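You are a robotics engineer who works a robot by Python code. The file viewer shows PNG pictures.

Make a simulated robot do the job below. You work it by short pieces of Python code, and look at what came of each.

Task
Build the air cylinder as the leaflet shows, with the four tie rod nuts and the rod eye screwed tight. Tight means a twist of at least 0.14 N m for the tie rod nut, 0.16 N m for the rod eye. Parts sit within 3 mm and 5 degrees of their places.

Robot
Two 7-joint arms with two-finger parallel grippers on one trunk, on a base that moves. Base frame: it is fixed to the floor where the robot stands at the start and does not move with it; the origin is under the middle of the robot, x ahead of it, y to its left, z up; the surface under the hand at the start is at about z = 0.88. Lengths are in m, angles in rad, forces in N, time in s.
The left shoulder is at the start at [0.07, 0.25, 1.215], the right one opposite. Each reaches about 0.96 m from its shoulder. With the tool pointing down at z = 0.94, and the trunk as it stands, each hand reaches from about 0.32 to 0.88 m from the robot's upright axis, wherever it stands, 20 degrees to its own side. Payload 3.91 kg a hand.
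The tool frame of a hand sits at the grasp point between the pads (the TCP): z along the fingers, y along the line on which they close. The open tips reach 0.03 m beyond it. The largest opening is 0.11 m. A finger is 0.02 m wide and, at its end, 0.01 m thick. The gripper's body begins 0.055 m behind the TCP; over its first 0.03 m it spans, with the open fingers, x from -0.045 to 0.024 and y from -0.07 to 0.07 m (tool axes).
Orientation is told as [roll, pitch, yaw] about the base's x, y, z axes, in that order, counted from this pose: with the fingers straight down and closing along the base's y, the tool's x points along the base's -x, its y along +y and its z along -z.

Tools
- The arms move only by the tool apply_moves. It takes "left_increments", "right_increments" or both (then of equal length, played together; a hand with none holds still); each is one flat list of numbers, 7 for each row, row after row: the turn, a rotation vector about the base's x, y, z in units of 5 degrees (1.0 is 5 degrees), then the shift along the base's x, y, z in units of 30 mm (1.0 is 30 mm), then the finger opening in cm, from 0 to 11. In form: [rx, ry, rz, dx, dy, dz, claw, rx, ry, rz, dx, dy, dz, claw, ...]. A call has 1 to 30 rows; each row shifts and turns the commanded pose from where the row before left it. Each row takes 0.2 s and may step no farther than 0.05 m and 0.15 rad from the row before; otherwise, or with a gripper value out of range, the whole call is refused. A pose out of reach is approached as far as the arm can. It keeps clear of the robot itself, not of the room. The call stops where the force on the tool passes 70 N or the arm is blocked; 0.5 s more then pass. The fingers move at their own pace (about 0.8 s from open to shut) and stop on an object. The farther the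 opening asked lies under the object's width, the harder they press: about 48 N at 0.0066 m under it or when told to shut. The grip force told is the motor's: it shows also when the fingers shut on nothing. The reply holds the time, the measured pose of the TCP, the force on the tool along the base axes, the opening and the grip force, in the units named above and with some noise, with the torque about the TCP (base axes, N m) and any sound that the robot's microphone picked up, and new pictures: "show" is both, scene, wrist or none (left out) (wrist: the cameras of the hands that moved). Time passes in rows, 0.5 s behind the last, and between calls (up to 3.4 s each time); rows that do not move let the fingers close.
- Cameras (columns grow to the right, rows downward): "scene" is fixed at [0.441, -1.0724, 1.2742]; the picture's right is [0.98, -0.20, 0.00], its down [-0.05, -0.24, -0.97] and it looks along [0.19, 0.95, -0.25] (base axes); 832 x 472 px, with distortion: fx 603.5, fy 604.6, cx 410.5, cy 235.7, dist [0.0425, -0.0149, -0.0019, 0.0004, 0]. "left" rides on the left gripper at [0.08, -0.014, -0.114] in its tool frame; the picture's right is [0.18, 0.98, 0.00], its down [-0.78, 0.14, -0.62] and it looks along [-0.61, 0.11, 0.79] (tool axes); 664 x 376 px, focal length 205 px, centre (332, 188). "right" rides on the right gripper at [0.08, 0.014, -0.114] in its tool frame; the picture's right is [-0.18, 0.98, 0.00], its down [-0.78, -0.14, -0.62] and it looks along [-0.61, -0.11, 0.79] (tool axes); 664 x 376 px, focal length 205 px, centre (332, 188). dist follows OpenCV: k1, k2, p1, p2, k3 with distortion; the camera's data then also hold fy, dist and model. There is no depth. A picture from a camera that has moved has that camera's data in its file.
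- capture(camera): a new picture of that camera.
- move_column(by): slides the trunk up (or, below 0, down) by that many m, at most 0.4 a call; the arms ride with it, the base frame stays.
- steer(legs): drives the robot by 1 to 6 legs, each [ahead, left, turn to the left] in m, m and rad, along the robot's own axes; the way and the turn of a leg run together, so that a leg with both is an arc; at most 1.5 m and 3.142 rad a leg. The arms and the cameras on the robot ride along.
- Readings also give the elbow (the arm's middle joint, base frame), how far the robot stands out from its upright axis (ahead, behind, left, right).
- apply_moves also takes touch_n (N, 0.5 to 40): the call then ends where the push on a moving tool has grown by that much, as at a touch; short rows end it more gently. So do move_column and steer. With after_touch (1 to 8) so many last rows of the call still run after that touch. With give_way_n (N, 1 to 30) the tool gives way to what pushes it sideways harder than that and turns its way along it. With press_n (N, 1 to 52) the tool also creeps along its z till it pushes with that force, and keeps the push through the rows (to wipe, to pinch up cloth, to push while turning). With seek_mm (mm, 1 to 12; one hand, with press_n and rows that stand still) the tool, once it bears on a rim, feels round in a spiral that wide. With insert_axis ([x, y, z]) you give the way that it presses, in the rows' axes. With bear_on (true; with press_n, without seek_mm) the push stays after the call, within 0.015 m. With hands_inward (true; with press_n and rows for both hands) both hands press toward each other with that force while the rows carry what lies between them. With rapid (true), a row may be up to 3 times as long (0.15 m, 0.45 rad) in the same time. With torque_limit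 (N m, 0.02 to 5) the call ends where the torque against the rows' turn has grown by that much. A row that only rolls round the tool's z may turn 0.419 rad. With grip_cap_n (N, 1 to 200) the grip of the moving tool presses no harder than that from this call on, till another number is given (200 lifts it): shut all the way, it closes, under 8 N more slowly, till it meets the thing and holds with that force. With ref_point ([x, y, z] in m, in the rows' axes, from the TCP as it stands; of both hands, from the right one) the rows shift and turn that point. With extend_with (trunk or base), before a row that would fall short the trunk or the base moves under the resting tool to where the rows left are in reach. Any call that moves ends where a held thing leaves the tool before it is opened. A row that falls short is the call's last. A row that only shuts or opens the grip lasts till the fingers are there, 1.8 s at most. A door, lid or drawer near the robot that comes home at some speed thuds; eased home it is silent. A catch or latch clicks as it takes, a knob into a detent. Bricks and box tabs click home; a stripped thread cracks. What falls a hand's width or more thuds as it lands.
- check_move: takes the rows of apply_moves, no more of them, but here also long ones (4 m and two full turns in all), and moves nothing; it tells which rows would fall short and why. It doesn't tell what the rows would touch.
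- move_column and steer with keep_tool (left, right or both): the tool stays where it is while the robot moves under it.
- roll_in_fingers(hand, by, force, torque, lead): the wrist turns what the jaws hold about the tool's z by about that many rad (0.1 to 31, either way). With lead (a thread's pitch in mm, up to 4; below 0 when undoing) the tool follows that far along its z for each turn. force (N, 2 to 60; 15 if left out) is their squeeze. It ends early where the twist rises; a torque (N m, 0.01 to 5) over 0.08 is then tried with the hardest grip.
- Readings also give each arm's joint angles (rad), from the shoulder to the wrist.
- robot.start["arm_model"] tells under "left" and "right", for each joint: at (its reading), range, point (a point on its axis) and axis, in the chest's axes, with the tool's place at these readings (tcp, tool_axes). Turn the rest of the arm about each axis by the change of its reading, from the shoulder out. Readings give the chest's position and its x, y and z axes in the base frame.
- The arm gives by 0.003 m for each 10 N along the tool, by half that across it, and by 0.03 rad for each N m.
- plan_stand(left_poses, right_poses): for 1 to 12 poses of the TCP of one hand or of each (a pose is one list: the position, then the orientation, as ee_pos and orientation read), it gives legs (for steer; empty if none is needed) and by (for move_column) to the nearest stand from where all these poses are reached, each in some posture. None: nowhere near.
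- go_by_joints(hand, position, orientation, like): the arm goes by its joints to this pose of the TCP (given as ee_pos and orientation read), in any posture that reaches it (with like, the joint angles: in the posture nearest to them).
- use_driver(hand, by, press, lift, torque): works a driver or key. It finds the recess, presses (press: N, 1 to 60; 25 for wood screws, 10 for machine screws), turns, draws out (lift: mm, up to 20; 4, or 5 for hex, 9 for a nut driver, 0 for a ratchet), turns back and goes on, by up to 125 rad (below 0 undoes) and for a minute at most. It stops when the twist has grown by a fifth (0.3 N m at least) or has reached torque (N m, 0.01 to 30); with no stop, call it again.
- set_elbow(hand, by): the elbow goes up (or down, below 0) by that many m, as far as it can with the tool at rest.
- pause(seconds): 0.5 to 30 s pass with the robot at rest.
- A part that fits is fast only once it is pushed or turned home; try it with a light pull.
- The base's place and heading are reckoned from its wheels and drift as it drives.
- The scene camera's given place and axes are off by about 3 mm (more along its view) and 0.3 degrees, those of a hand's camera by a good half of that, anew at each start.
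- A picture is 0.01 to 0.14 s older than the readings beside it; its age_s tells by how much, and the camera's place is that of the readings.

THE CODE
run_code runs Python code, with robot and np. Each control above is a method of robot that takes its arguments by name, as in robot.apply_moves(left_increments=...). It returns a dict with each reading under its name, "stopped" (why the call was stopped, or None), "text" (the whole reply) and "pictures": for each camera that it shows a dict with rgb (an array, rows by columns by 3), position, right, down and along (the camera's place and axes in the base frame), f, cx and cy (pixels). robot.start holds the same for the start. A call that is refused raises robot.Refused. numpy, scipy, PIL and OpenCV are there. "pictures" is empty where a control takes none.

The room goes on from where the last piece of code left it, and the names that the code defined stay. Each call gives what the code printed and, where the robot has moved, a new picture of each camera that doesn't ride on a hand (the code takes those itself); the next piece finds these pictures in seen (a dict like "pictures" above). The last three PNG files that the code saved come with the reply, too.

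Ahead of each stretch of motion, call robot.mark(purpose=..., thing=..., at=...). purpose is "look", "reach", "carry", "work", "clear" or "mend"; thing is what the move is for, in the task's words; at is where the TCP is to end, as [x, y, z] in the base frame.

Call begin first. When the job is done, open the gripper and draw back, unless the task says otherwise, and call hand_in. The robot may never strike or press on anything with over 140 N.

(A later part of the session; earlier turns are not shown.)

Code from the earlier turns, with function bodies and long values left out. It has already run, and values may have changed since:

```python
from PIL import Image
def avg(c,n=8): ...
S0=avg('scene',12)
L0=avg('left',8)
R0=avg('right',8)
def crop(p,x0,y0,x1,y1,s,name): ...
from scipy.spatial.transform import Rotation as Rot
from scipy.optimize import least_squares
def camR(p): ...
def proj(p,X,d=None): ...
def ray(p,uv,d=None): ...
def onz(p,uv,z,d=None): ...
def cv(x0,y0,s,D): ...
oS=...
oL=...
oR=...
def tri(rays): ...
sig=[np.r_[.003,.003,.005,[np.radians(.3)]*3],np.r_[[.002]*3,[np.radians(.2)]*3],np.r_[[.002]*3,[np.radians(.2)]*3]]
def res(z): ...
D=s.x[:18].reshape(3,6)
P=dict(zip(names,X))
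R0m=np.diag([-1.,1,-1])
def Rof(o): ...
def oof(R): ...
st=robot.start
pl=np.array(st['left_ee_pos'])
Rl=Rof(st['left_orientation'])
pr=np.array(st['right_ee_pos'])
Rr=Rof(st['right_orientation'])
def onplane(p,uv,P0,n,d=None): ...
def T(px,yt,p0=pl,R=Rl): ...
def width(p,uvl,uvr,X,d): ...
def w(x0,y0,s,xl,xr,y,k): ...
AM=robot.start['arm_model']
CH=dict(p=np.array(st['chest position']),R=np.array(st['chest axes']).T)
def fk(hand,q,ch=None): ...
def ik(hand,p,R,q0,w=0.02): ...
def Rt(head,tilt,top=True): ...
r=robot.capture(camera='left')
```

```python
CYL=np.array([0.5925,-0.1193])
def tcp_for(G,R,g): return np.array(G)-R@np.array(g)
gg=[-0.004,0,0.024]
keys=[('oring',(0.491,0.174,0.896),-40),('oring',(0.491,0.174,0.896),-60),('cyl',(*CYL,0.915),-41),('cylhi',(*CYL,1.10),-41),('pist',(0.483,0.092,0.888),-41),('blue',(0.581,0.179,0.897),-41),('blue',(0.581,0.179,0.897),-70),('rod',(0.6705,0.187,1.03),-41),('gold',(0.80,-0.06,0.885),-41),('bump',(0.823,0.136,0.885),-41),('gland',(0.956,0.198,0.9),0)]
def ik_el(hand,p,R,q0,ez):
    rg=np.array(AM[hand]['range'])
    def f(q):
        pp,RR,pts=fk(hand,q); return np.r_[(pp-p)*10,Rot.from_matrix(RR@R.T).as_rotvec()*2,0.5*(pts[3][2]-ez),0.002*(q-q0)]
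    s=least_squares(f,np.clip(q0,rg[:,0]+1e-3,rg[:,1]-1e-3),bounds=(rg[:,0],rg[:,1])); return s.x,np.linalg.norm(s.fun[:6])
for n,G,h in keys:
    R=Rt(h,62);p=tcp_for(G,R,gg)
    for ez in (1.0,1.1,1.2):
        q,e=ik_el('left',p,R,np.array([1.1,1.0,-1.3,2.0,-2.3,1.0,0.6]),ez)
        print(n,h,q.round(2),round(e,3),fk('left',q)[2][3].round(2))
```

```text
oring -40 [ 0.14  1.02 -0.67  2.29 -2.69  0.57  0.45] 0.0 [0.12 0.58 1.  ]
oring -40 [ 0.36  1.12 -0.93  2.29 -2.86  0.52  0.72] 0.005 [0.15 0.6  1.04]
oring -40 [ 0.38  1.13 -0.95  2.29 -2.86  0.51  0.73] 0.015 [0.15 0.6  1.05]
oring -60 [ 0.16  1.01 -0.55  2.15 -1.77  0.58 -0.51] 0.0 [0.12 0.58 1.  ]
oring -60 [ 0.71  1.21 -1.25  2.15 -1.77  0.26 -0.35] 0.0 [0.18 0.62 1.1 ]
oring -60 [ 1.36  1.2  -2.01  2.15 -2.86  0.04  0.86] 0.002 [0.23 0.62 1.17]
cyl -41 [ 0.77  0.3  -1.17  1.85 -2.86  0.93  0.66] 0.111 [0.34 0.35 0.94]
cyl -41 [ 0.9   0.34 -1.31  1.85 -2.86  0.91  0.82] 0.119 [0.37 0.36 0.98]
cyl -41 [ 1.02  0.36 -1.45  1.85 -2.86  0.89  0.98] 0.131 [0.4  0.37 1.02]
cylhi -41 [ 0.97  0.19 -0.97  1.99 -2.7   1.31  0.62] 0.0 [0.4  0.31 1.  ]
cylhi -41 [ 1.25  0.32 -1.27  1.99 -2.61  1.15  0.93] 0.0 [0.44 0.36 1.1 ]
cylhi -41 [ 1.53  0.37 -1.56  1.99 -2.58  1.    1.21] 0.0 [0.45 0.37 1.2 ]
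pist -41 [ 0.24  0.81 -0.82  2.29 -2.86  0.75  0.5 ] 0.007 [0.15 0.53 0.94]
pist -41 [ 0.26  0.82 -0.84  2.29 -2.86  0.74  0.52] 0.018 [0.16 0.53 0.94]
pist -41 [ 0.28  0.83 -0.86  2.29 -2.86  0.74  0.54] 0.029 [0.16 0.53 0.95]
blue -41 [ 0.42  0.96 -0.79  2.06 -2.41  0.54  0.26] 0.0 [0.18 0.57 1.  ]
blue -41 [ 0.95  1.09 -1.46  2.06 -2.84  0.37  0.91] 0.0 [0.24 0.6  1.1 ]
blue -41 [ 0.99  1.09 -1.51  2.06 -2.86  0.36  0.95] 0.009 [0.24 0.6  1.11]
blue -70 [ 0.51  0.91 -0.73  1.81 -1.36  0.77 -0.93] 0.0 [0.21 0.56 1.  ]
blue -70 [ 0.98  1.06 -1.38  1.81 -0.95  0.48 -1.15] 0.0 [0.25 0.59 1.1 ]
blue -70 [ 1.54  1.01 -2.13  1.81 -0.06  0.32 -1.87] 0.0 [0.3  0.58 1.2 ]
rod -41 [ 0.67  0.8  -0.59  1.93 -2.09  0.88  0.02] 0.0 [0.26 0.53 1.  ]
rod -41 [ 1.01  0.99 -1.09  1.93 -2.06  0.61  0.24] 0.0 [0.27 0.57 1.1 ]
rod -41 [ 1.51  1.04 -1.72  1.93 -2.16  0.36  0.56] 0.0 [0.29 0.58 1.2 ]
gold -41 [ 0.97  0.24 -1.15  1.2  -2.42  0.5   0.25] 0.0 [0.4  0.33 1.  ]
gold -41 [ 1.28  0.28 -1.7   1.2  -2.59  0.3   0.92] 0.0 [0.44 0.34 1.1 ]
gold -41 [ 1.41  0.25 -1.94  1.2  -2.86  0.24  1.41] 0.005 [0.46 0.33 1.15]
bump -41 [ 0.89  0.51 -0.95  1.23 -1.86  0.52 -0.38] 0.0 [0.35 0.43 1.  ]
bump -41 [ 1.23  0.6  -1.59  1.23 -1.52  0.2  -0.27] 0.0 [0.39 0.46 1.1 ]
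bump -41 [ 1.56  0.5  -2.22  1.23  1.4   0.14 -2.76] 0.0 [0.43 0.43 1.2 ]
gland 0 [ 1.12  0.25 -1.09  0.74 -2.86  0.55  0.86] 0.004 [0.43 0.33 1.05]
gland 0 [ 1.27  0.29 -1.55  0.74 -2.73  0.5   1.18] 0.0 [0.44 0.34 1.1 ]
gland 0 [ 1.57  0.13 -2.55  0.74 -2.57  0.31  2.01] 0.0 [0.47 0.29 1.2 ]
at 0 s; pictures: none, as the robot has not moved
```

```python
keys=[('oring',(0.491,0.174,0.896),-30),('oring',(0.491,0.174,0.896),-10),('cyl',(*CYL,0.915),-41),('cylhi',(*CYL,1.10),-41),('pist',(0.483,0.092,0.888),-20),('blue',(0.581,0.179,0.897),-41),('blue',(0.581,0.179,0.897),-70),('blue',(0.581,0.179,0.897),45),('rod',(0.6705,0.187,1.03),-25),('gold',(0.80,-0.06,0.885),-41),('gold',(0.80,-0.06,0.885),-20),('bump',(0.823,0.136,0.885),-10),('gland',(0.956,0.198,0.9),10)]
for n,G,h in keys:
    R=Rt(h,62);p=tcp_for(G,R,gg)
    for ez in (1.0,1.1,1.2):
        q,e=ik_el('left',p,R,np.array([1.1,0.8,-1.3,2.0,0.2,-0.9,-2.2]),ez)
        print(n,h,q.round(2),round(e,3),fk('left',q)[2][3].round(2))
```

```text
oring -30 [ 0.22  1.01 -0.81  2.34  0.09 -0.73 -2.29] 0.0 [0.13 0.58 1.  ]
oring -30 [ 0.9   1.14 -1.59  2.34 -0.2  -0.75 -1.75] 0.0 [0.21 0.61 1.1 ]
oring -30 [ 1.56  1.   -2.37  2.34 -0.42 -0.86 -1.26] 0.0 [0.3  0.58 1.2 ]
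oring -10 [ 0.51  0.94 -1.22  2.38 -0.25 -1.21 -1.82] 0.0 [0.2  0.56 1.  ]
oring -10 [ 1.11  0.95 -1.88  2.38 -0.25 -1.31 -1.44] 0.0 [0.29 0.56 1.1 ]
oring -10 [ 1.57  0.75 -2.41  2.38 -0.22 -1.4  -1.05] 0.0 [0.37 0.51 1.2 ]
cyl -41 [ 0.97  0.35 -1.42  1.85  0.16 -0.9  -2.14] 0.0 [0.39 0.37 1.  ]
cyl -41 [ 1.28  0.34 -1.77  1.85  0.12 -0.86 -1.73] 0.0 [0.44 0.36 1.1 ]
cyl -41 [ 1.56  0.24 -2.1   1.85  0.05 -0.83 -1.32] 0.0 [0.46 0.33 1.2 ]
cylhi -41 [ 0.97  0.19 -0.97  1.99  0.44 -1.31 -2.52] 0.0 [0.4  0.31 1.  ]
cylhi -41 [ 1.25  0.32 -1.27  1.99  0.53 -1.15 -2.21] 0.0 [0.44 0.36 1.1 ]
cylhi -41 [ 1.53  0.37 -1.56  1.99  0.56 -1.   -1.94] 0.0 [0.45 0.37 1.2 ]
pist -20 [ 0.73  0.81 -1.48  2.34 -0.24 -1.21 -1.79] 0.0 [0.27 0.52 1.  ]
pist -20 [ 1.21  0.75 -2.    2.34 -0.24 -1.3  -1.41] 0.0 [0.35 0.51 1.1 ]
pist -20 [ 1.57  0.53 -2.41  2.34 -0.2  -1.38 -1.03] 0.0 [0.42 0.44 1.2 ]
blue -41 [ 0.42  0.96 -0.79  2.06  0.73 -0.54 -2.89] 0.0 [0.18 0.57 1.  ]
blue -41 [ 0.95  1.09 -1.46  2.06  0.3  -0.37 -2.23] 0.0 [0.24 0.6  1.1 ]
blue -41 [ 1.55  1.01 -2.19  2.06 -0.39 -0.38 -1.31] 0.0 [0.3  0.58 1.2 ]
blue -70 [ 0.51  0.91 -0.73  1.81 -1.35  0.77 -0.93] 0.0 [0.21 0.56 1.  ]
blue -70 [ 0.98  1.06 -1.38  1.81 -0.95  0.48 -1.15] 0.0 [0.25 0.59 1.1 ]
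blue -70 [ 1.55  1.   -2.13  1.81 -0.04  0.32 -1.88] 0.0 [0.3  0.58 1.2 ]
blue 45 [ 0.55  0.32 -0.98  1.9  -0.5  -2.01 -1.73] 0.006 [0.28 0.36 0.89]
blue 45 [ 0.56  0.33 -0.99  1.9  -0.5  -2.01 -1.73] 0.012 [0.28 0.36 0.9 ]
blue 45 [ 0.56  0.33 -0.99  1.9  -0.49 -2.01 -1.72] 0.018 [0.28 0.36 0.9 ]
rod -25 [ 0.69  0.78 -0.68  2.04  0.62 -0.98 -2.64] 0.0 [0.27 0.52 1.  ]
rod -25 [ 1.05  0.96 -1.16  2.04  0.58 -0.81 -2.31] 0.0 [0.29 0.57 1.1 ]
rod -25 [ 1.52  0.99 -1.74  2.04  0.46 -0.66 -1.94] 0.0 [0.3  0.57 1.2 ]
gold -41 [ 0.97  0.24 -1.15  1.2   0.72 -0.5  -2.89] 0.0 [0.4  0.33 1.  ]
gold -41 [ 1.28  0.28 -1.7   1.2   0.55 -0.3  -2.22] 0.0 [0.44 0.34 1.1 ]
gold -41 [ 1.56  0.16 -2.24  1.2  -0.24 -0.24 -0.94] 0.0 [0.47 0.3  1.2 ]
gold -20 [ 0.98  0.18 -1.24  1.25  0.12 -0.78 -2.15] 0.0 [0.4 0.3 1. ]
gold -20 [ 1.28  0.2  -1.73  1.25  0.2  -0.72 -1.68] 0.0 [0.45 0.31 1.1 ]
gold -20 [ 1.56  0.08 -2.22  1.25  0.24 -0.65 -1.18] 0.0 [0.47 0.27 1.2 ]
bump -10 [ 0.91  0.47 -1.11  1.39  0.17 -0.76 -2.17] 0.0 [0.36 0.42 1.  ]
bump -10 [ 1.24  0.53 -1.65  1.39  0.18 -0.7  -1.7 ] 0.0 [0.41 0.43 1.1 ]
bump -10 [ 1.56  0.43 -2.19  1.39  0.14 -0.65 -1.19] 0.0 [0.44 0.4  1.2 ]
gland 10 [ 0.96 -0.02 -0.29  0.69 -0.34 -0.66 -2.5 ] 0.0 [0.41 0.23 1.  ]
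gland 10 [ 1.27  0.22 -1.55  0.69  0.32 -0.66 -1.79] 0.0 [0.45 0.32 1.1 ]
gland 10 [ 1.56  0.07 -2.57  0.69  0.82 -0.47 -1.25] 0.0 [0.47 0.27 1.19]
at 0 s; pictures: none, as the robot has not moved
```

```python
TH=64
def tcpK(xy,zK,head,tilt=TH,back=0.0035):
    R=Rt(head,tilt);h=np.array([np.cos(np.radians(head)),np.sin(np.radians(head)),0])
    K=np.array([xy[0],xy[1],zK])+h*back
    return K-R@np.array([-0.010,0,0.030]),R
p,R=tcpK(P['oring'][:2],0.985,-30)
q1,e=ik_el('left',p,R,np.array([1.1,0.8,-1.3,2.0,0.2,-0.9,-2.2]),1.2);print(p,oof(R),q1,e)
q0=np.array(st['left_joint angles'])
for s_ in np.linspace(0,1,11):
    pp,RR,pts=fk('left',q0+(q1-q0)*s_); print(round(s_,1),(pp+RR[:,2]*0.03).round(3),RR[:,2].round(2),'cam',(pp+RR@np.array([.1,0,-.12])).round(3),'el',pts[3].round(2))
```

```text
[0.4745 0.1833 1.0071] [0.    1.117 2.618] [ 1.5305  1.1761 -2.0258  2.4885 -0.0462 -0.809  -1.6135] 5.266926293596023e-06
0.0 [0.589 0.12  1.233] [ 0.  0. -1.] cam [0.488 0.12  1.382] el [0.42 0.42 1.32]
0.1 [0.574 0.085 1.193] [-0.04 -0.23 -0.97] cam [0.48  0.118 1.343] el [0.41 0.44 1.3 ]
0.2 [0.552 0.052 1.164] [-0.1  -0.45 -0.89] cam [0.468 0.114 1.311] el [0.4  0.47 1.29]
0.3 [0.53  0.025 1.148] [-0.13 -0.64 -0.75] cam [0.454 0.111 1.286] el [0.38 0.49 1.27]
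0.4 [0.514 0.006 1.14 ] [-0.12 -0.8  -0.58] cam [0.441 0.11  1.268] el [0.37 0.51 1.26]
0.5 [ 0.507 -0.001  1.136] [-0.04 -0.91 -0.41] cam [0.434 0.113 1.255] el [0.35 0.53 1.25]
0.6 [0.51  0.006 1.129] [ 0.11 -0.96 -0.27] cam [0.431 0.121 1.242] el [0.33 0.55 1.23]
0.7 [0.519 0.027 1.113] [ 0.31 -0.93 -0.19] cam [0.432 0.136 1.227] el [0.31 0.57 1.22]
0.8 [0.526 0.063 1.084] [ 0.52 -0.83 -0.19] cam [0.433 0.157 1.207] el [0.29 0.58 1.21]
0.9 [0.522 0.112 1.042] [ 0.69 -0.67 -0.28] cam [0.431 0.184 1.18 ] el [0.27 0.6  1.21]
1.0 [0.498 0.17  0.994] [ 0.78 -0.45 -0.44] cam [0.419 0.215 1.15 ] el [0.24 0.61 1.2 ]
at 0 s; pictures: none, as the robot has not moved
```

```python
HD=-41.0
p,R=tcpK(P['oring'][:2],0.965,HD)
q1,e=ik_el('left',p,R,np.array([1.1,0.8,-1.3,2.0,0.2,-0.9,-2.2]),1.15);print(p,oof(R),q1,e)
robot.mark(purpose='reach',thing='black seal ring',at=list(map(float,tcpK(P['oring'][:2],0.889,HD)[0])))
r=robot.go_by_joints(hand='left',position=list(map(float,p)),orientation=list(map(float,oof(R))),like=list(map(float,q1)))
print(r['text'])
L1=avg('left',4);print({k:v for k,v in L1.items() if not k.startswith('rgb')})
crop(L1,0,0,664,376,2.4,'c1.png')
```

```text
[0.4766 0.1863 0.9871] [0.    1.117 2.426] [ 1.0775  1.2664 -1.5573  2.4006  0.1605 -0.5072 -2.0237] 2.202533275485353e-06
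time_s: 4.4
left_ee_pos: [0.4758, 0.1869, 0.9886]
left_orientation: [0.0, 1.114, 2.428]
left_ft_force: [0.1, 0.0, -0.9]
left_torque: [0.01, 0.0, 0.03]
left_grip_width: 0.11
left_finger_force: 0.0
left_joint angles: [1.089, 1.271, -1.564, 2.416, 0.164, -0.518, -2.023]
left_elbow: [0.1923, 0.6241, 1.1497]
right_ee_pos: [0.4314, -0.2539, 1.3038]
right_orientation: [0.001, 0.002, 0.0]
right_ft_force: [-0.6, 0.4, 0.3]
right_torque: [0.03, 0.02, -0.01]
right_grip_width: 0.11
right_finger_force: 0.1
right_joint angles: [2.014, 0.927, -1.292, 1.984, -1.028, 2.011, -1.922]
right_elbow: [0.2981, -0.5601, 1.3262]
trunk travel left (down, up): [-0.65, 0.29]
robot x, y, heading: [0.0002, -0.0015, 0.004]
stands out: [0.543, 0.29, 0.695, 0.636]
chest position: [0.0041, 0.0003, 1.2139]
chest axes: [[1.0, 0.0, -0.0029], [0.0, 1.0, -0.0002], [0.0029, 0.0002, 1.0]]
{'position': array([0.4357, 0.2394, 1.108 ]), 'right': array([-0.5861, -0.7945,  0.1588]), 'down': array([-0.767 ,  0.4808, -0.425 ]), 'along': array([ 0.2613, -0.3709, -0.8912]), 'f': 205.4, 'cx': 332.0, 'cy': 188.0, 'age_s': 0.046}
at 4 s; pictures: scene, c1.png
```

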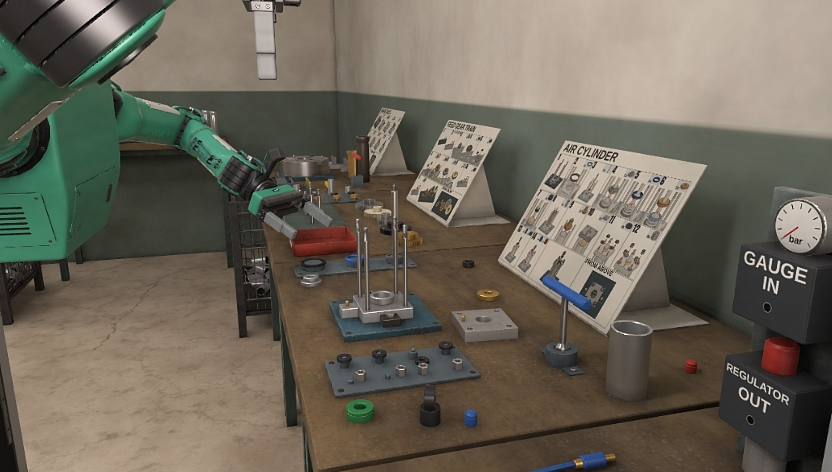

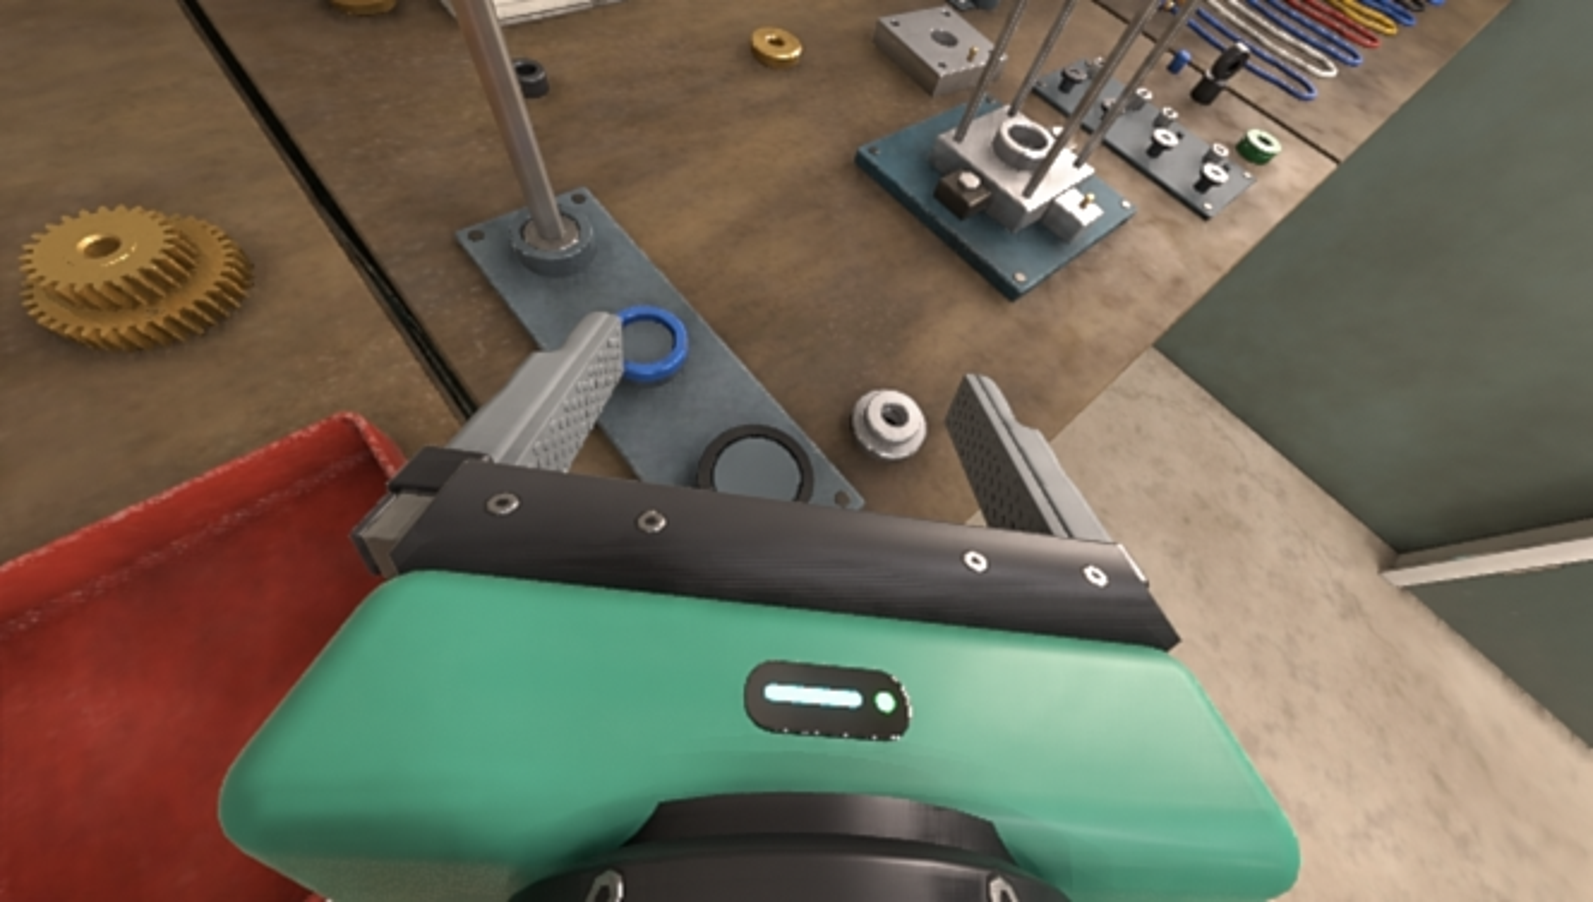

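```python
from PIL import ImageDraw
def circ(c,r,n=72):
    a=np.linspace(0,2*np.pi,n+1); return np.c_[c[0]+r*np.cos(a),c[1]+r*np.sin(a),np.full(n+1,c[2])]
def over(p,d,box,s,name,pts=(),circs=(),lines=(),gamma=1.0):
    x0,y0,x1,y1=[int(v) for v in box]; x0=max(x0,0);y0=max(y0,0)
    a=p['rgb'][y0:y1,x0:x1]
    if gamma!=1: a=((a/255.)**gamma*255).astype(np.uint8)
    im=Image.fromarray(a); im=im.resize((int(im.width*s),int(im.height*s)),Image.BICUBIC); dr=ImageDraw.Draw(im)
    f=lambda X:(proj(p,X,d)-[x0,y0])*s
    for X in pts:
        u,v=f(X)[0]; dr.line([u-7,v,u+7,v],fill=(255,0,0));dr.line([u,v-7,u,v+7],fill=(255,0,0))
    cols=[(255,255,0),(0,255,255),(255,0,255),(0,255,0)]
    for i,(c,r_) in enumerate(circs):
        for u,v in f(circ(c,r_)): dr.ellipse([u-1,v-1,u+1,v+1],fill=cols[i%4])
    for Ln in lines: dr.line([tuple(x) for x in f(np.array(Ln))],fill=(0,255,0))
    if name: im.save(name)
    return im
L1=avg('left',8)
over(L1,D[1],(300,0,540,130),7,'c1.png',pts=list(P.values()))
over(L1,D[1],(180,60,400,220),7,'c2.png',pts=list(P.values()))
S1=avg('scene',6);crop(S1,210,130,360,260,9,'c3.png')
```

```text
at 4 s; pictures: c1.png, c2.png, c3.png
```

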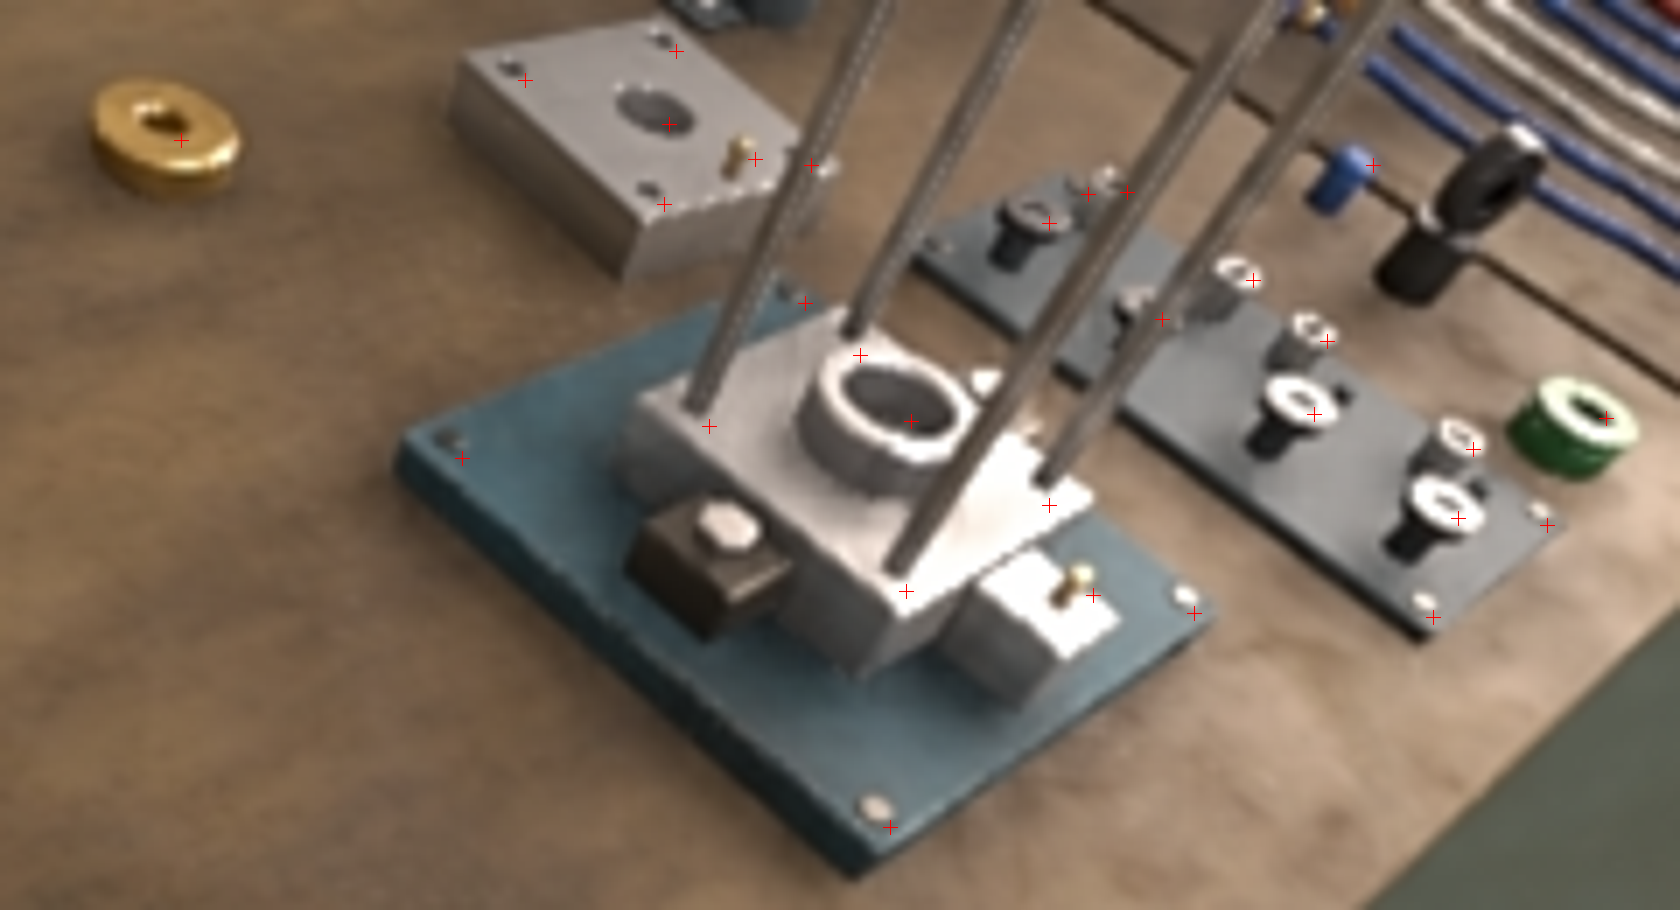

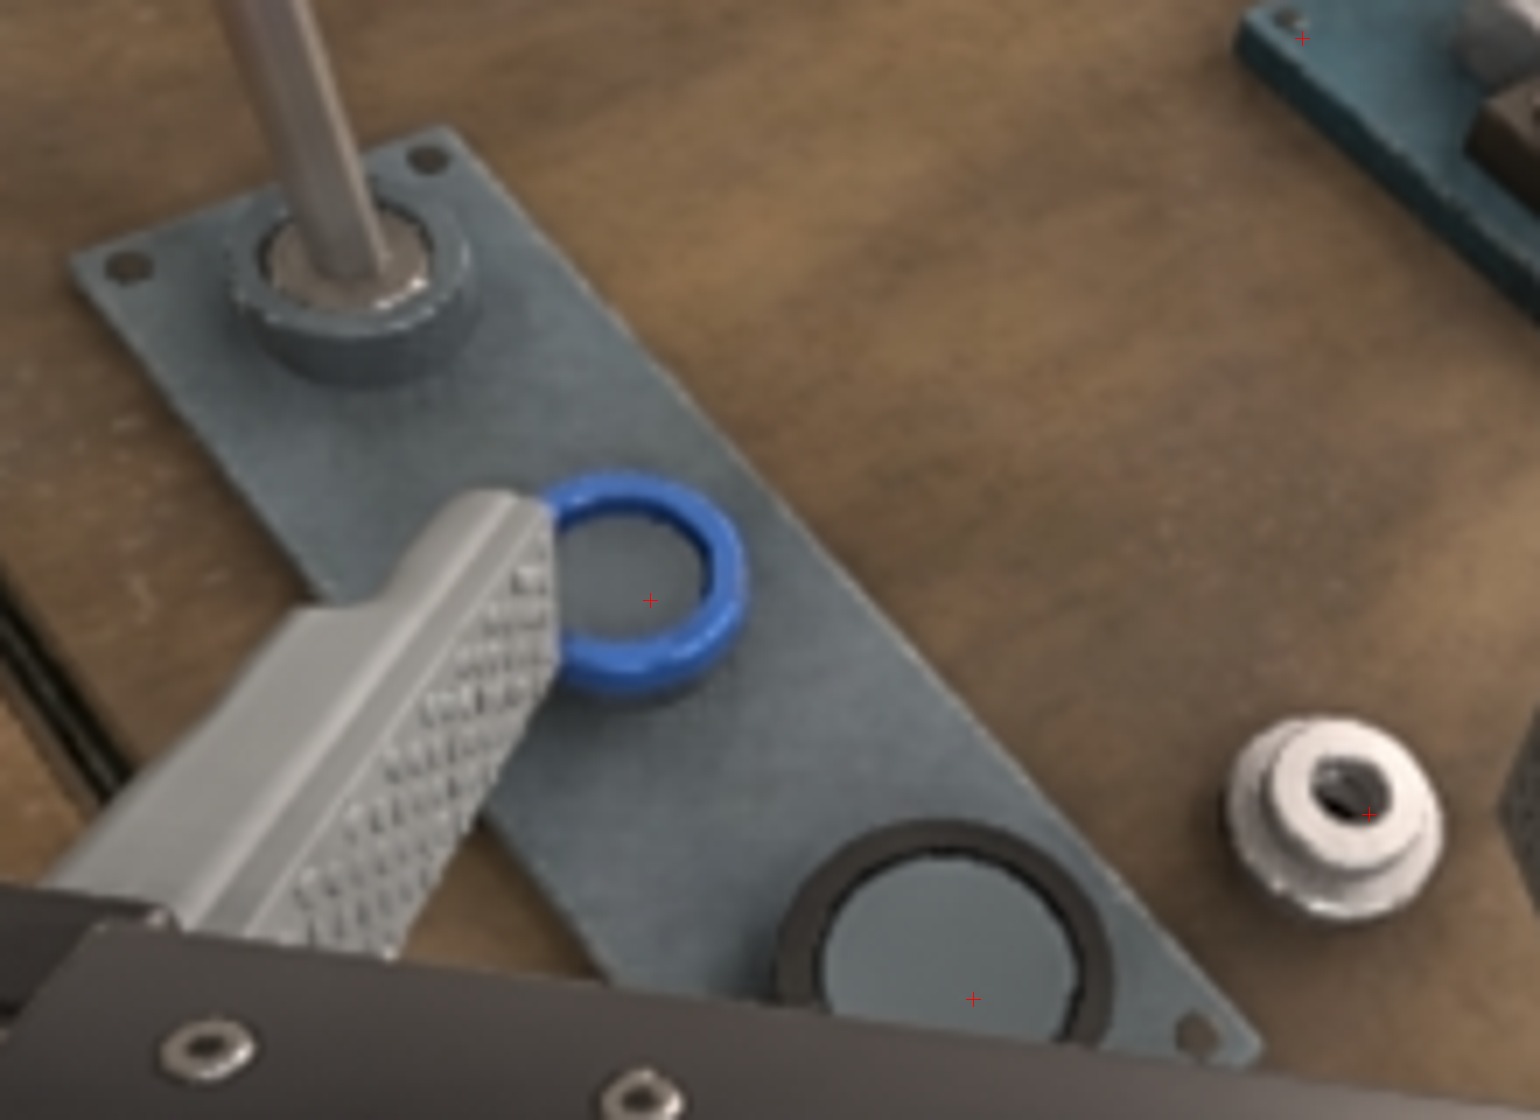

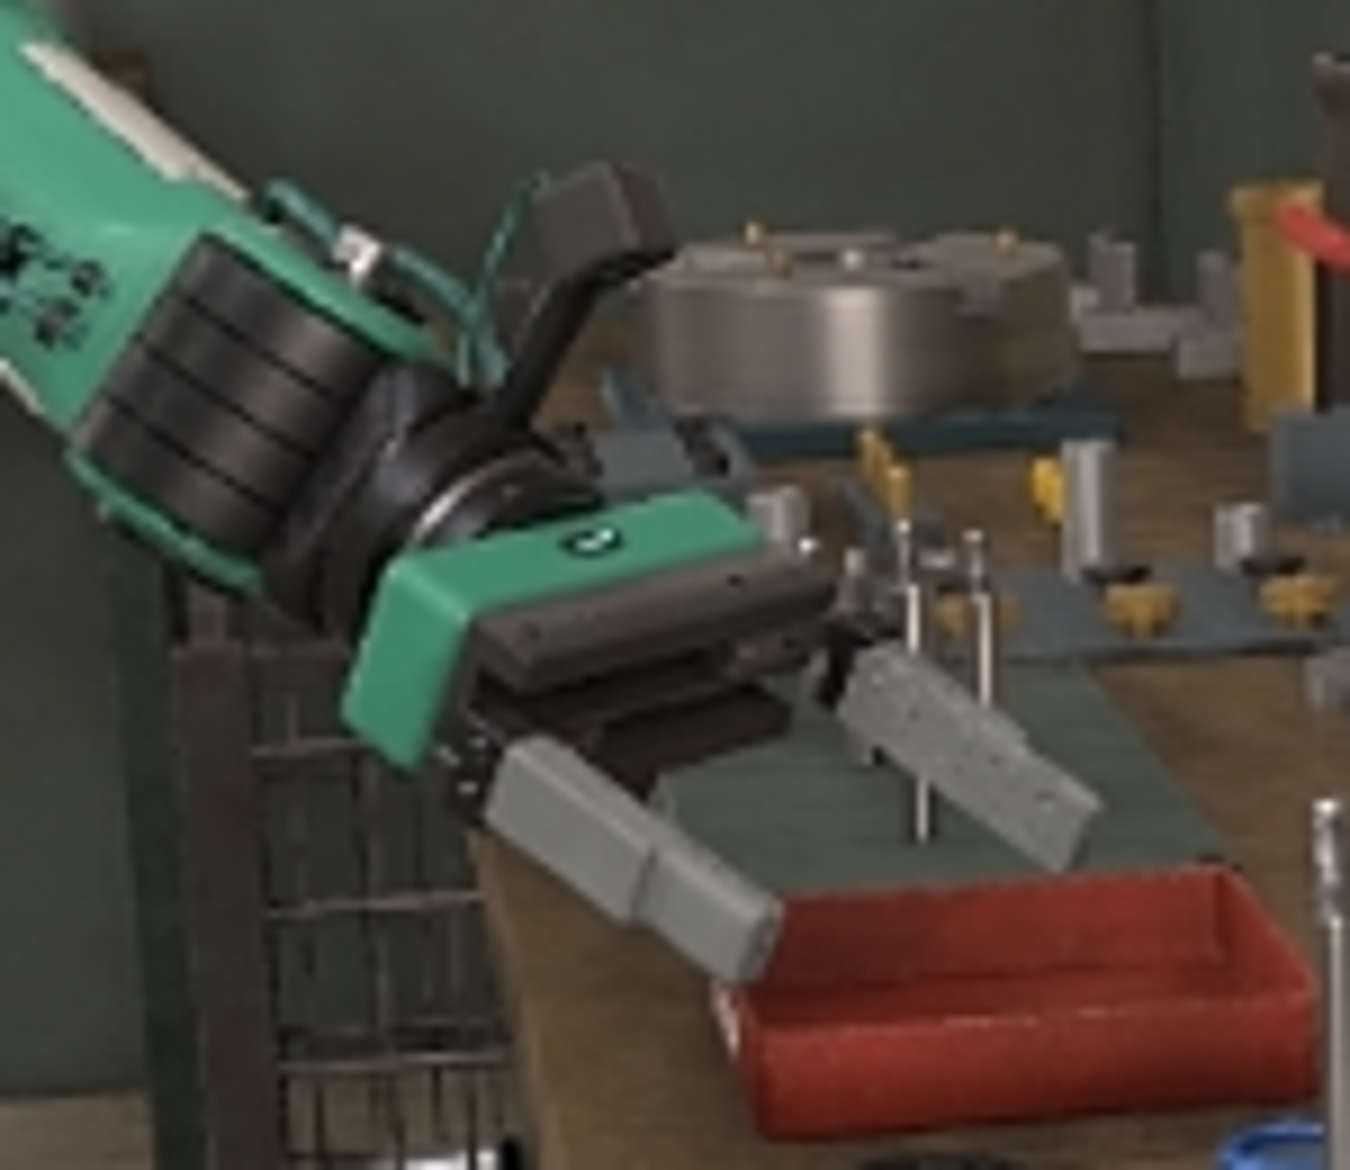

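```python
oL1=cv(300,0,7,dict(gold=(165,120),fD=(511,68),fB=(661,40),fC=(650,189),fc=(654,110),port2=(742,146),pFR=(449,440),pFL=(875,808),pNL=(1185,596),pNR=(787,292),spig=(899,401),port1=(1080,575),Db=(697,405),Bb=(851,331),Cb=(897,566),Ab=(1043,480),w4=(1034,213),w2=(1300,403),w1=(1446,504),n1=(1460,437),n2=(1314,329),n3=(1239,272),green=(1590,409),t1=(1424,602),t2=(1540,511),bcap=(1357,158)))
oL1.update(cv(180,60,7,dict(pist=(1351,790),oring=(944,972),blue=(624,570),s1=(129,268),s2=(428,158),s3=(1198,1035),rodb=(348,262))))
oL.update(cv(240,0,6,dict(s1=(747,793),s2=(599,778),s4=(914,16),rodb=(690,718))))
oR.update(cv(250,20,5,dict(s2=(1208,648),s3=(1324,158),s4=(1490,111))))
oS.update(cv(290,245,12,dict(s2=(1470,232),s3=(124,346),s4=(90,247))))
VIEWS=[('scene',S0,oS),('left',L0,oL),('right',R0,oR),('left',L1,oL1)]
CI={'scene':0,'left':1,'right':2}
pxs={'scene':0.3,'left':0.3,'right':0.45}
KNOWN={}
def bundle(verbose=True):
    global D,P,DV
    names=sorted({k for _,_,o in VIEWS for k in o if k not in KNOWN and sum(k in oo for _,_,oo in VIEWS)>=2})
    X0=np.array([tri([ray(p,o[k],D[CI[c]]) for c,p,o in VIEWS if k in o]) for k in names])
    nv=len(VIEWS)
    def res(z):
        d=z[:18].reshape(3,6);dv=z[18:18+6*nv].reshape(nv,6);X=z[18+6*nv:].reshape(-1,3);r=[]
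        Pd=dict(zip(names,X));Pd.update(KNOWN)
        for i,(c,p,o) in enumerate(VIEWS):
            ks=[k for k in o if k in Pd]
            r.append(((proj(p,np.array([Pd[k] for k in ks]),d[CI[c]]+dv[i])-np.array([o[k] for k in ks]))/pxs[c]).ravel())
            r.append(dv[i]/(np.r_[[.0004]*3,[.0012]*3] if c!='scene' else 1e-5))
        for i in range(3): r.append(d[i]/sig[i])
        return np.concatenate(r)
    s=least_squares(res,np.r_[D.ravel(),np.zeros(6*nv),X0.ravel()],loss='soft_l1',x_scale=1e-3)
    D=s.x[:18].reshape(3,6);DV=s.x[18:18+6*nv].reshape(nv,6);X=s.x[18+6*nv:].reshape(-1,3)
    P=dict(zip(names,X));print(D*1000,'\n',(DV*1000).round(1),s.cost)
    if verbose:
        for k in names: print(k,P[k],' '.join(str(np.round(proj(p,P[k],D[CI[c]]+DV[i])[0]-o[k],1)) for i,(c,p,o) in enumerate(VIEWS) if k in o))
bundle()
```

```text
[[ 3.6416  1.6366  4.6858 -1.2625 -2.9044 -6.4282]
 [ 1.3447  1.4652 -1.0949  1.2426 -1.4832 -0.5221]
 [ 1.3425  3.2042  0.4987 -1.5991  3.1616 -4.2779]] 
 [[ 0.   0.   0.  -0.  -0.  -0. ]
 [ 0.   0.  -0.2  0.4  0.  -0.5]
 [ 0.   0.1  0.  -0.2  0.3 -0.3]
 [ 0.   0.   0.1 -0.3 -0.2  0.5]] 44.58161903896753
Ab [ 0.565  -0.1503  0.9122] [ 0.1 -0.4] [-0.5 -0.1] [-0.5  0.3]
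At [ 0.5647 -0.1519  1.0489] [0.1 0. ] [-0.  -0.1] [0.2 0. ]
Bb [ 0.6285 -0.1464  0.9123] [ 0.2 -0.5] [-0.3 -0.2] [-0.3  0.4]
Bt [ 0.628  -0.1469  1.0486] [-0.1  0.1] [-0.1  0.1] [ 0.1 -0.2]
Cb [ 0.5605 -0.088   0.912 ] [ 0.1 -0.3] [-0.4 -0.1] [-0.3  0.2]
Ct [ 0.5601 -0.0881  1.0482] [0.  0.1] [-0.  -0.1] [0.3 0.9]
Db [ 0.6239 -0.0833  0.9121] [-0.2 -0. ] [-0.2  0.1] [-0.1  0. ]
Dt [ 0.6238 -0.0836  1.0469] [ 0.4 -0.1] [ 0.1 -0.3]
bcap [ 0.6429 -0.4605  0.8947] [-0.2  0.1] [0.  0.4] [-0.1  0.9] [ 0.2 -0. ]
blue [0.5825 0.1816 0.9032] [-0.1  0. ] [-0.1  0.2] [ 0.2 -0. ] [0. 0.]
bump [0.8249 0.1378 0.8912] [-0.2  0.1] [-0.1  0.7]
fA [ 0.7142 -0.2289  0.898 ] [0. 0.] [-0.1  0. ] [ 0.3 -0.1]
fB [ 0.7781 -0.2312  0.8976] [ 0.2 -0.1] [ 0.1 -0.2] [-0.1 -0.4] [0.1 0. ]
fC [ 0.7158 -0.1652  0.8982] [ 0.  -0.1] [0.  0.1] [-0.2 -0.4] [0. 0.]
fD [ 0.7802 -0.1672  0.8979] [ 0.1 -0. ] [ 0.1 -0.2] [-0.1 -0.3] [ 0.  -0.1]
fc [ 0.7473 -0.1979  0.8979] [ 0.1 -0.1] [ 0. -0.] [ 0.1 -0. ] [0.1 0.1]
gold [ 0.8031 -0.0573  0.8895] [ 0.1 -0.2] [0.  0.3] [0.1 0.2]
green [ 0.5184 -0.4144  0.8928] [0. 0.] [0.2 0.2] [0.1 0.1]
n1 [ 0.5293 -0.3366  0.8973] [ 0. -0.] [ 0.  -0.1] [0. 0.]
n2 [ 0.5839 -0.335   0.8975] [ 0.1 -0. ] [-0.  -0.2] [0.1 0.1] [-0.   0.1]
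n3 [ 0.6143 -0.3359  0.8978] [-0.1  0.1] [0.1 0.1] [-0.  -0.2] [ 0.1 -0.3]
n4 [ 0.6644 -0.3326  0.8978] [0.1 0. ] [-0.  -0.1] [0.6 0. ]
oring [0.4933 0.1765 0.9008] [-0.2  0.1] [0.2 0.6] [0.1 0.2] [0.2 0. ]
pFL [ 0.5189 -0.0519  0.8925] [-0.  0.] [0.2 0.2] [-0.4 -0.3] [ 0.2 -0. ]
pFR [ 0.6602 -0.0418  0.8919] [-0.1  0.1] [-0.  -0.1] [-0.1 -0.1]
pNL [ 0.5287 -0.1925  0.8924] [ 0. -0.] [-0.2 -0.2] [-0.1 -0. ]
pNR [ 0.6702 -0.1827  0.8922] [ 0.3 -0. ] [ 0.7 -0.1] [-0.2 -0.5] [ 0.3 -0.1]
pist [0.4845 0.0941 0.896 ] [-0.1  0.2] [0.1 0. ] [0.3 0.5] [ 0.1 -0. ]
port1 [ 0.5344 -0.1211  0.918 ] [0. 0.] [ 0.1 -0.1] [0.  0.1] [ 0.  -0.1]
port2 [ 0.7132 -0.1966  0.9055] [-0.2  0.1] [-0.   0.1] [0.  0.2] [-0.1 -0.1]
rcap [ 0.9796 -0.3946  0.8934] [-0.  0.] [-0.   0.1]
rodb [0.6714 0.1889 0.8988] [0.1 0.1] [0.1 0. ]
rodt [0.6725 0.1886 1.0575] [-0.1  0. ] [ 0. -0.] [-0.1  0.5]
s1 [0.7015 0.2215 0.886 ] [-0.2 -0.1] [-0.1  0. ]
s2 [0.7057 0.1598 0.8865] [ 0.1 -0.1] [-0.1 -0.2] [-0.2 -0.6] [-0.1 -0. ]
s3 [0.4651 0.1429 0.887 ] [0.1 0.1] [ 0.3 -0.4] [ 0.  -0.1]
s4 [0.4609 0.2046 0.887 ] [ 0.  -0.1] [ 0.2 -0.1] [-0.6  0.2]
spig [ 0.5935 -0.1161  0.9235] [-0.5  0. ] [-0.2  0.2] [-0.1 -0. ]
t1 [ 0.4949 -0.2776  0.8863] [-0.  -0.1] [-0.2 -0. ] [-0.1 -0. ]
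t2 [ 0.5003 -0.3597  0.8862] [ 0.  -0.1] [-0.5 -0.3] [-0.1 -0. ]
t3 [ 0.6815 -0.3475  0.8859] [ 0.1 -0.1] [ 0.1 -0.1] [-0.4 -0.2]
tube [ 0.8619 -0.4299  0.9685] [-0.1  0.1] [-0.1  0.3]
w1 [ 0.5119 -0.2928  0.9003] [-0.1  0. ] [-0.   0.2] [-0.  0.]
w2 [ 0.5617 -0.2892  0.9001] [0.  0.1] [ 0.1 -0.2] [0.1 0.2] [ 0.  -0.2]
w3 [ 0.6206 -0.3036  0.89  ] [-0.1  0.1] [-0.1  0.1] [0.3 0. ]
w4 [ 0.6608 -0.2826  0.8998] [-0.1  0.1] [0.2 0.1] [-0.2  0.1] [ 0.1 -0.1]
at 4 s; pictures: none, as the robot has not moved
```

```python
from scipy.spatial.transform import Slerp
LAST=r
CLAW={'left':11.0,'right':11.0}
def pose(hand): return np.array(LAST[hand+'_ee_pos'],float),Rof(LAST[hand+'_orientation'])
def brief(r,hand):
    print(f"t={r['time_s']} stop={r['stopped']} {hand} p={np.array(r[hand+'_ee_pos'])} o={np.array(r[hand+'_orientation'])} F={r[hand+'_ft_force']} T={r[hand+'_torque']} w={r[hand+'_grip_width']} gf={r[hand+'_finger_force']} q={np.round(r[hand+'_joint angles'],2)} el={np.round(r[hand+'_elbow'],2)}")
    known=('time_s','left_','right_','trunk travel','robot x','stands out','chest ')
    for l in r['text'].split('\n'):
        if not l.startswith(known) and l.strip(): print('   >',l)
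def path(p0,R0,wps,v=0.04,w=0.13,blend=0.03,vend=None):
    ps=[np.array(p0,float)]+[np.array(a,float) for a,_ in wps]; Rs=[R0]
    for _,b in wps: Rs.append(Rs[-1] if b is None else b)
    n=len(ps)
    L=np.array([max(np.linalg.norm(ps[i+1]-ps[i])/v,np.linalg.norm(Rot.from_matrix(Rs[i+1]@Rs[i].T).as_rotvec())/w,1e-6) for i in range(n-1)])
    S=np.r_[0,np.cumsum(L)]; sl=Slerp(S,Rot.from_matrix(np.array(Rs)))
    lin=lambda s:np.array([np.interp(s,S,[p[k] for p in ps]) for k in range(3)])
    def pos(s):
        for i in range(1,n-1):
            b=min(blend/v,L[i-1]/2,L[i]/2)
            if abs(s-S[i])<b:
                t=(s-S[i]+b)/(2*b); return (1-t)**2*lin(S[i]-b)+2*t*(1-t)*ps[i]+t*t*lin(S[i]+b)
        return lin(s)
    tot=S[-1]; N=1
    while True:
        sp=np.minimum(1,np.minimum((np.arange(N)+1)/2.5,(N-np.arange(N))/3.0))
        if sp.sum()>=tot-1e-9: break
        N+=1
    ss=np.minimum(np.cumsum(sp)/sp.sum()*tot,tot)
    return [(pos(s),sl(s).as_matrix()) for s in ss]
def torows(p0,R0,pts,claws):
    rows=[]
    for (p,R),c in zip(pts,claws):
        rows.append([*(Rot.from_matrix(R@R0.T).as_rotvec()/np.radians(5)),*((p-p0)/0.03),c]); p0,R0=p,R
    return np.array(rows,float)
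def mkrows(hand,wps,claw=None,claw_from=0.0,hold=0,**kw):
    p0,R0=pose(hand); pts=path(p0,R0,wps,**kw) if wps else []
    pts=pts+[pts[-1] if pts else (p0,R0)]*hold
    c1=CLAW[hand] if claw is None else claw
    cl=[CLAW[hand] if i<claw_from*len(pts)-1e-9 else c1 for i in range(len(pts))]
    return torows(p0,R0,pts,cl)
def run(hand,rows,**kw):
    global LAST
    for i in range(0,len(rows),30):
        ch=rows[i:i+30]
        LAST=robot.apply_moves(**{hand+'_increments':[float(x) for x in ch.ravel()]},**kw); CLAW[hand]=float(ch[-1,6])
        if LAST['stopped']: break
    brief(LAST,hand); return LAST
def move(hand,wps,claw=None,claw_from=0.0,hold=0,v=0.04,w=0.13,blend=0.03,**kw):
    return run(hand,mkrows(hand,wps,claw,claw_from,hold,v=v,w=w,blend=blend),**kw)
def chk(hand,wps,**kw):
    rows=mkrows(hand,wps,**kw); print(len(rows),'rows:',robot.check_move(**{hand+'_increments':[float(x) for x in rows[:30].ravel()]})['text'])
def grip(hand,claw,**kw): return run(hand,np.array([[0,0,0,0,0,0,claw]],float),**kw)
def mark(purpose,thing,at): robot.mark(purpose=purpose,thing=thing,at=[float(x) for x in at])
def Kof(hand):
    p,R=pose(hand); return p+R@np.array([-0.01,0,0.03])
p,R=tcpK(P['oring'][:2],0.902,HD)
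chk('left',[(p,R)])
move('left',[(p,R)],claw=7.0,v=0.025)
print('target',p,oof(R),'K',Kof('left'))
L2=avg('left',6)
over(L2,D[1],(200,60,460,240),6,'c1.png',pts=list(P.values()),circs=[(P['oring'],0.0265),(P['oring'],0.0205)])
S1=avg('scene',6);crop(S1,230,190,370,300,10,'c2.png')
```

```text
4 rows: every row is in reach
t=5.8 stop=None left p=[0.4811 0.1889 0.9236] o=[-0.004  1.119  2.424] F=[0.2, -0.1, -0.7] T=[0.0, 0.0, 0.02] w=0.07 gf=0.1 q=[ 0.88  1.22 -1.52  2.31 -0.11 -0.45 -1.89] el=[0.19 0.62 1.11]
   > left joints allow a turn about the tool's z of: [1.92, -6.283]
target [0.4789 0.189  0.9241] [0.    1.117 2.426] K [0.4982 0.1741 0.9015]
at 6 s; pictures: scene, c1.png, c2.png
```

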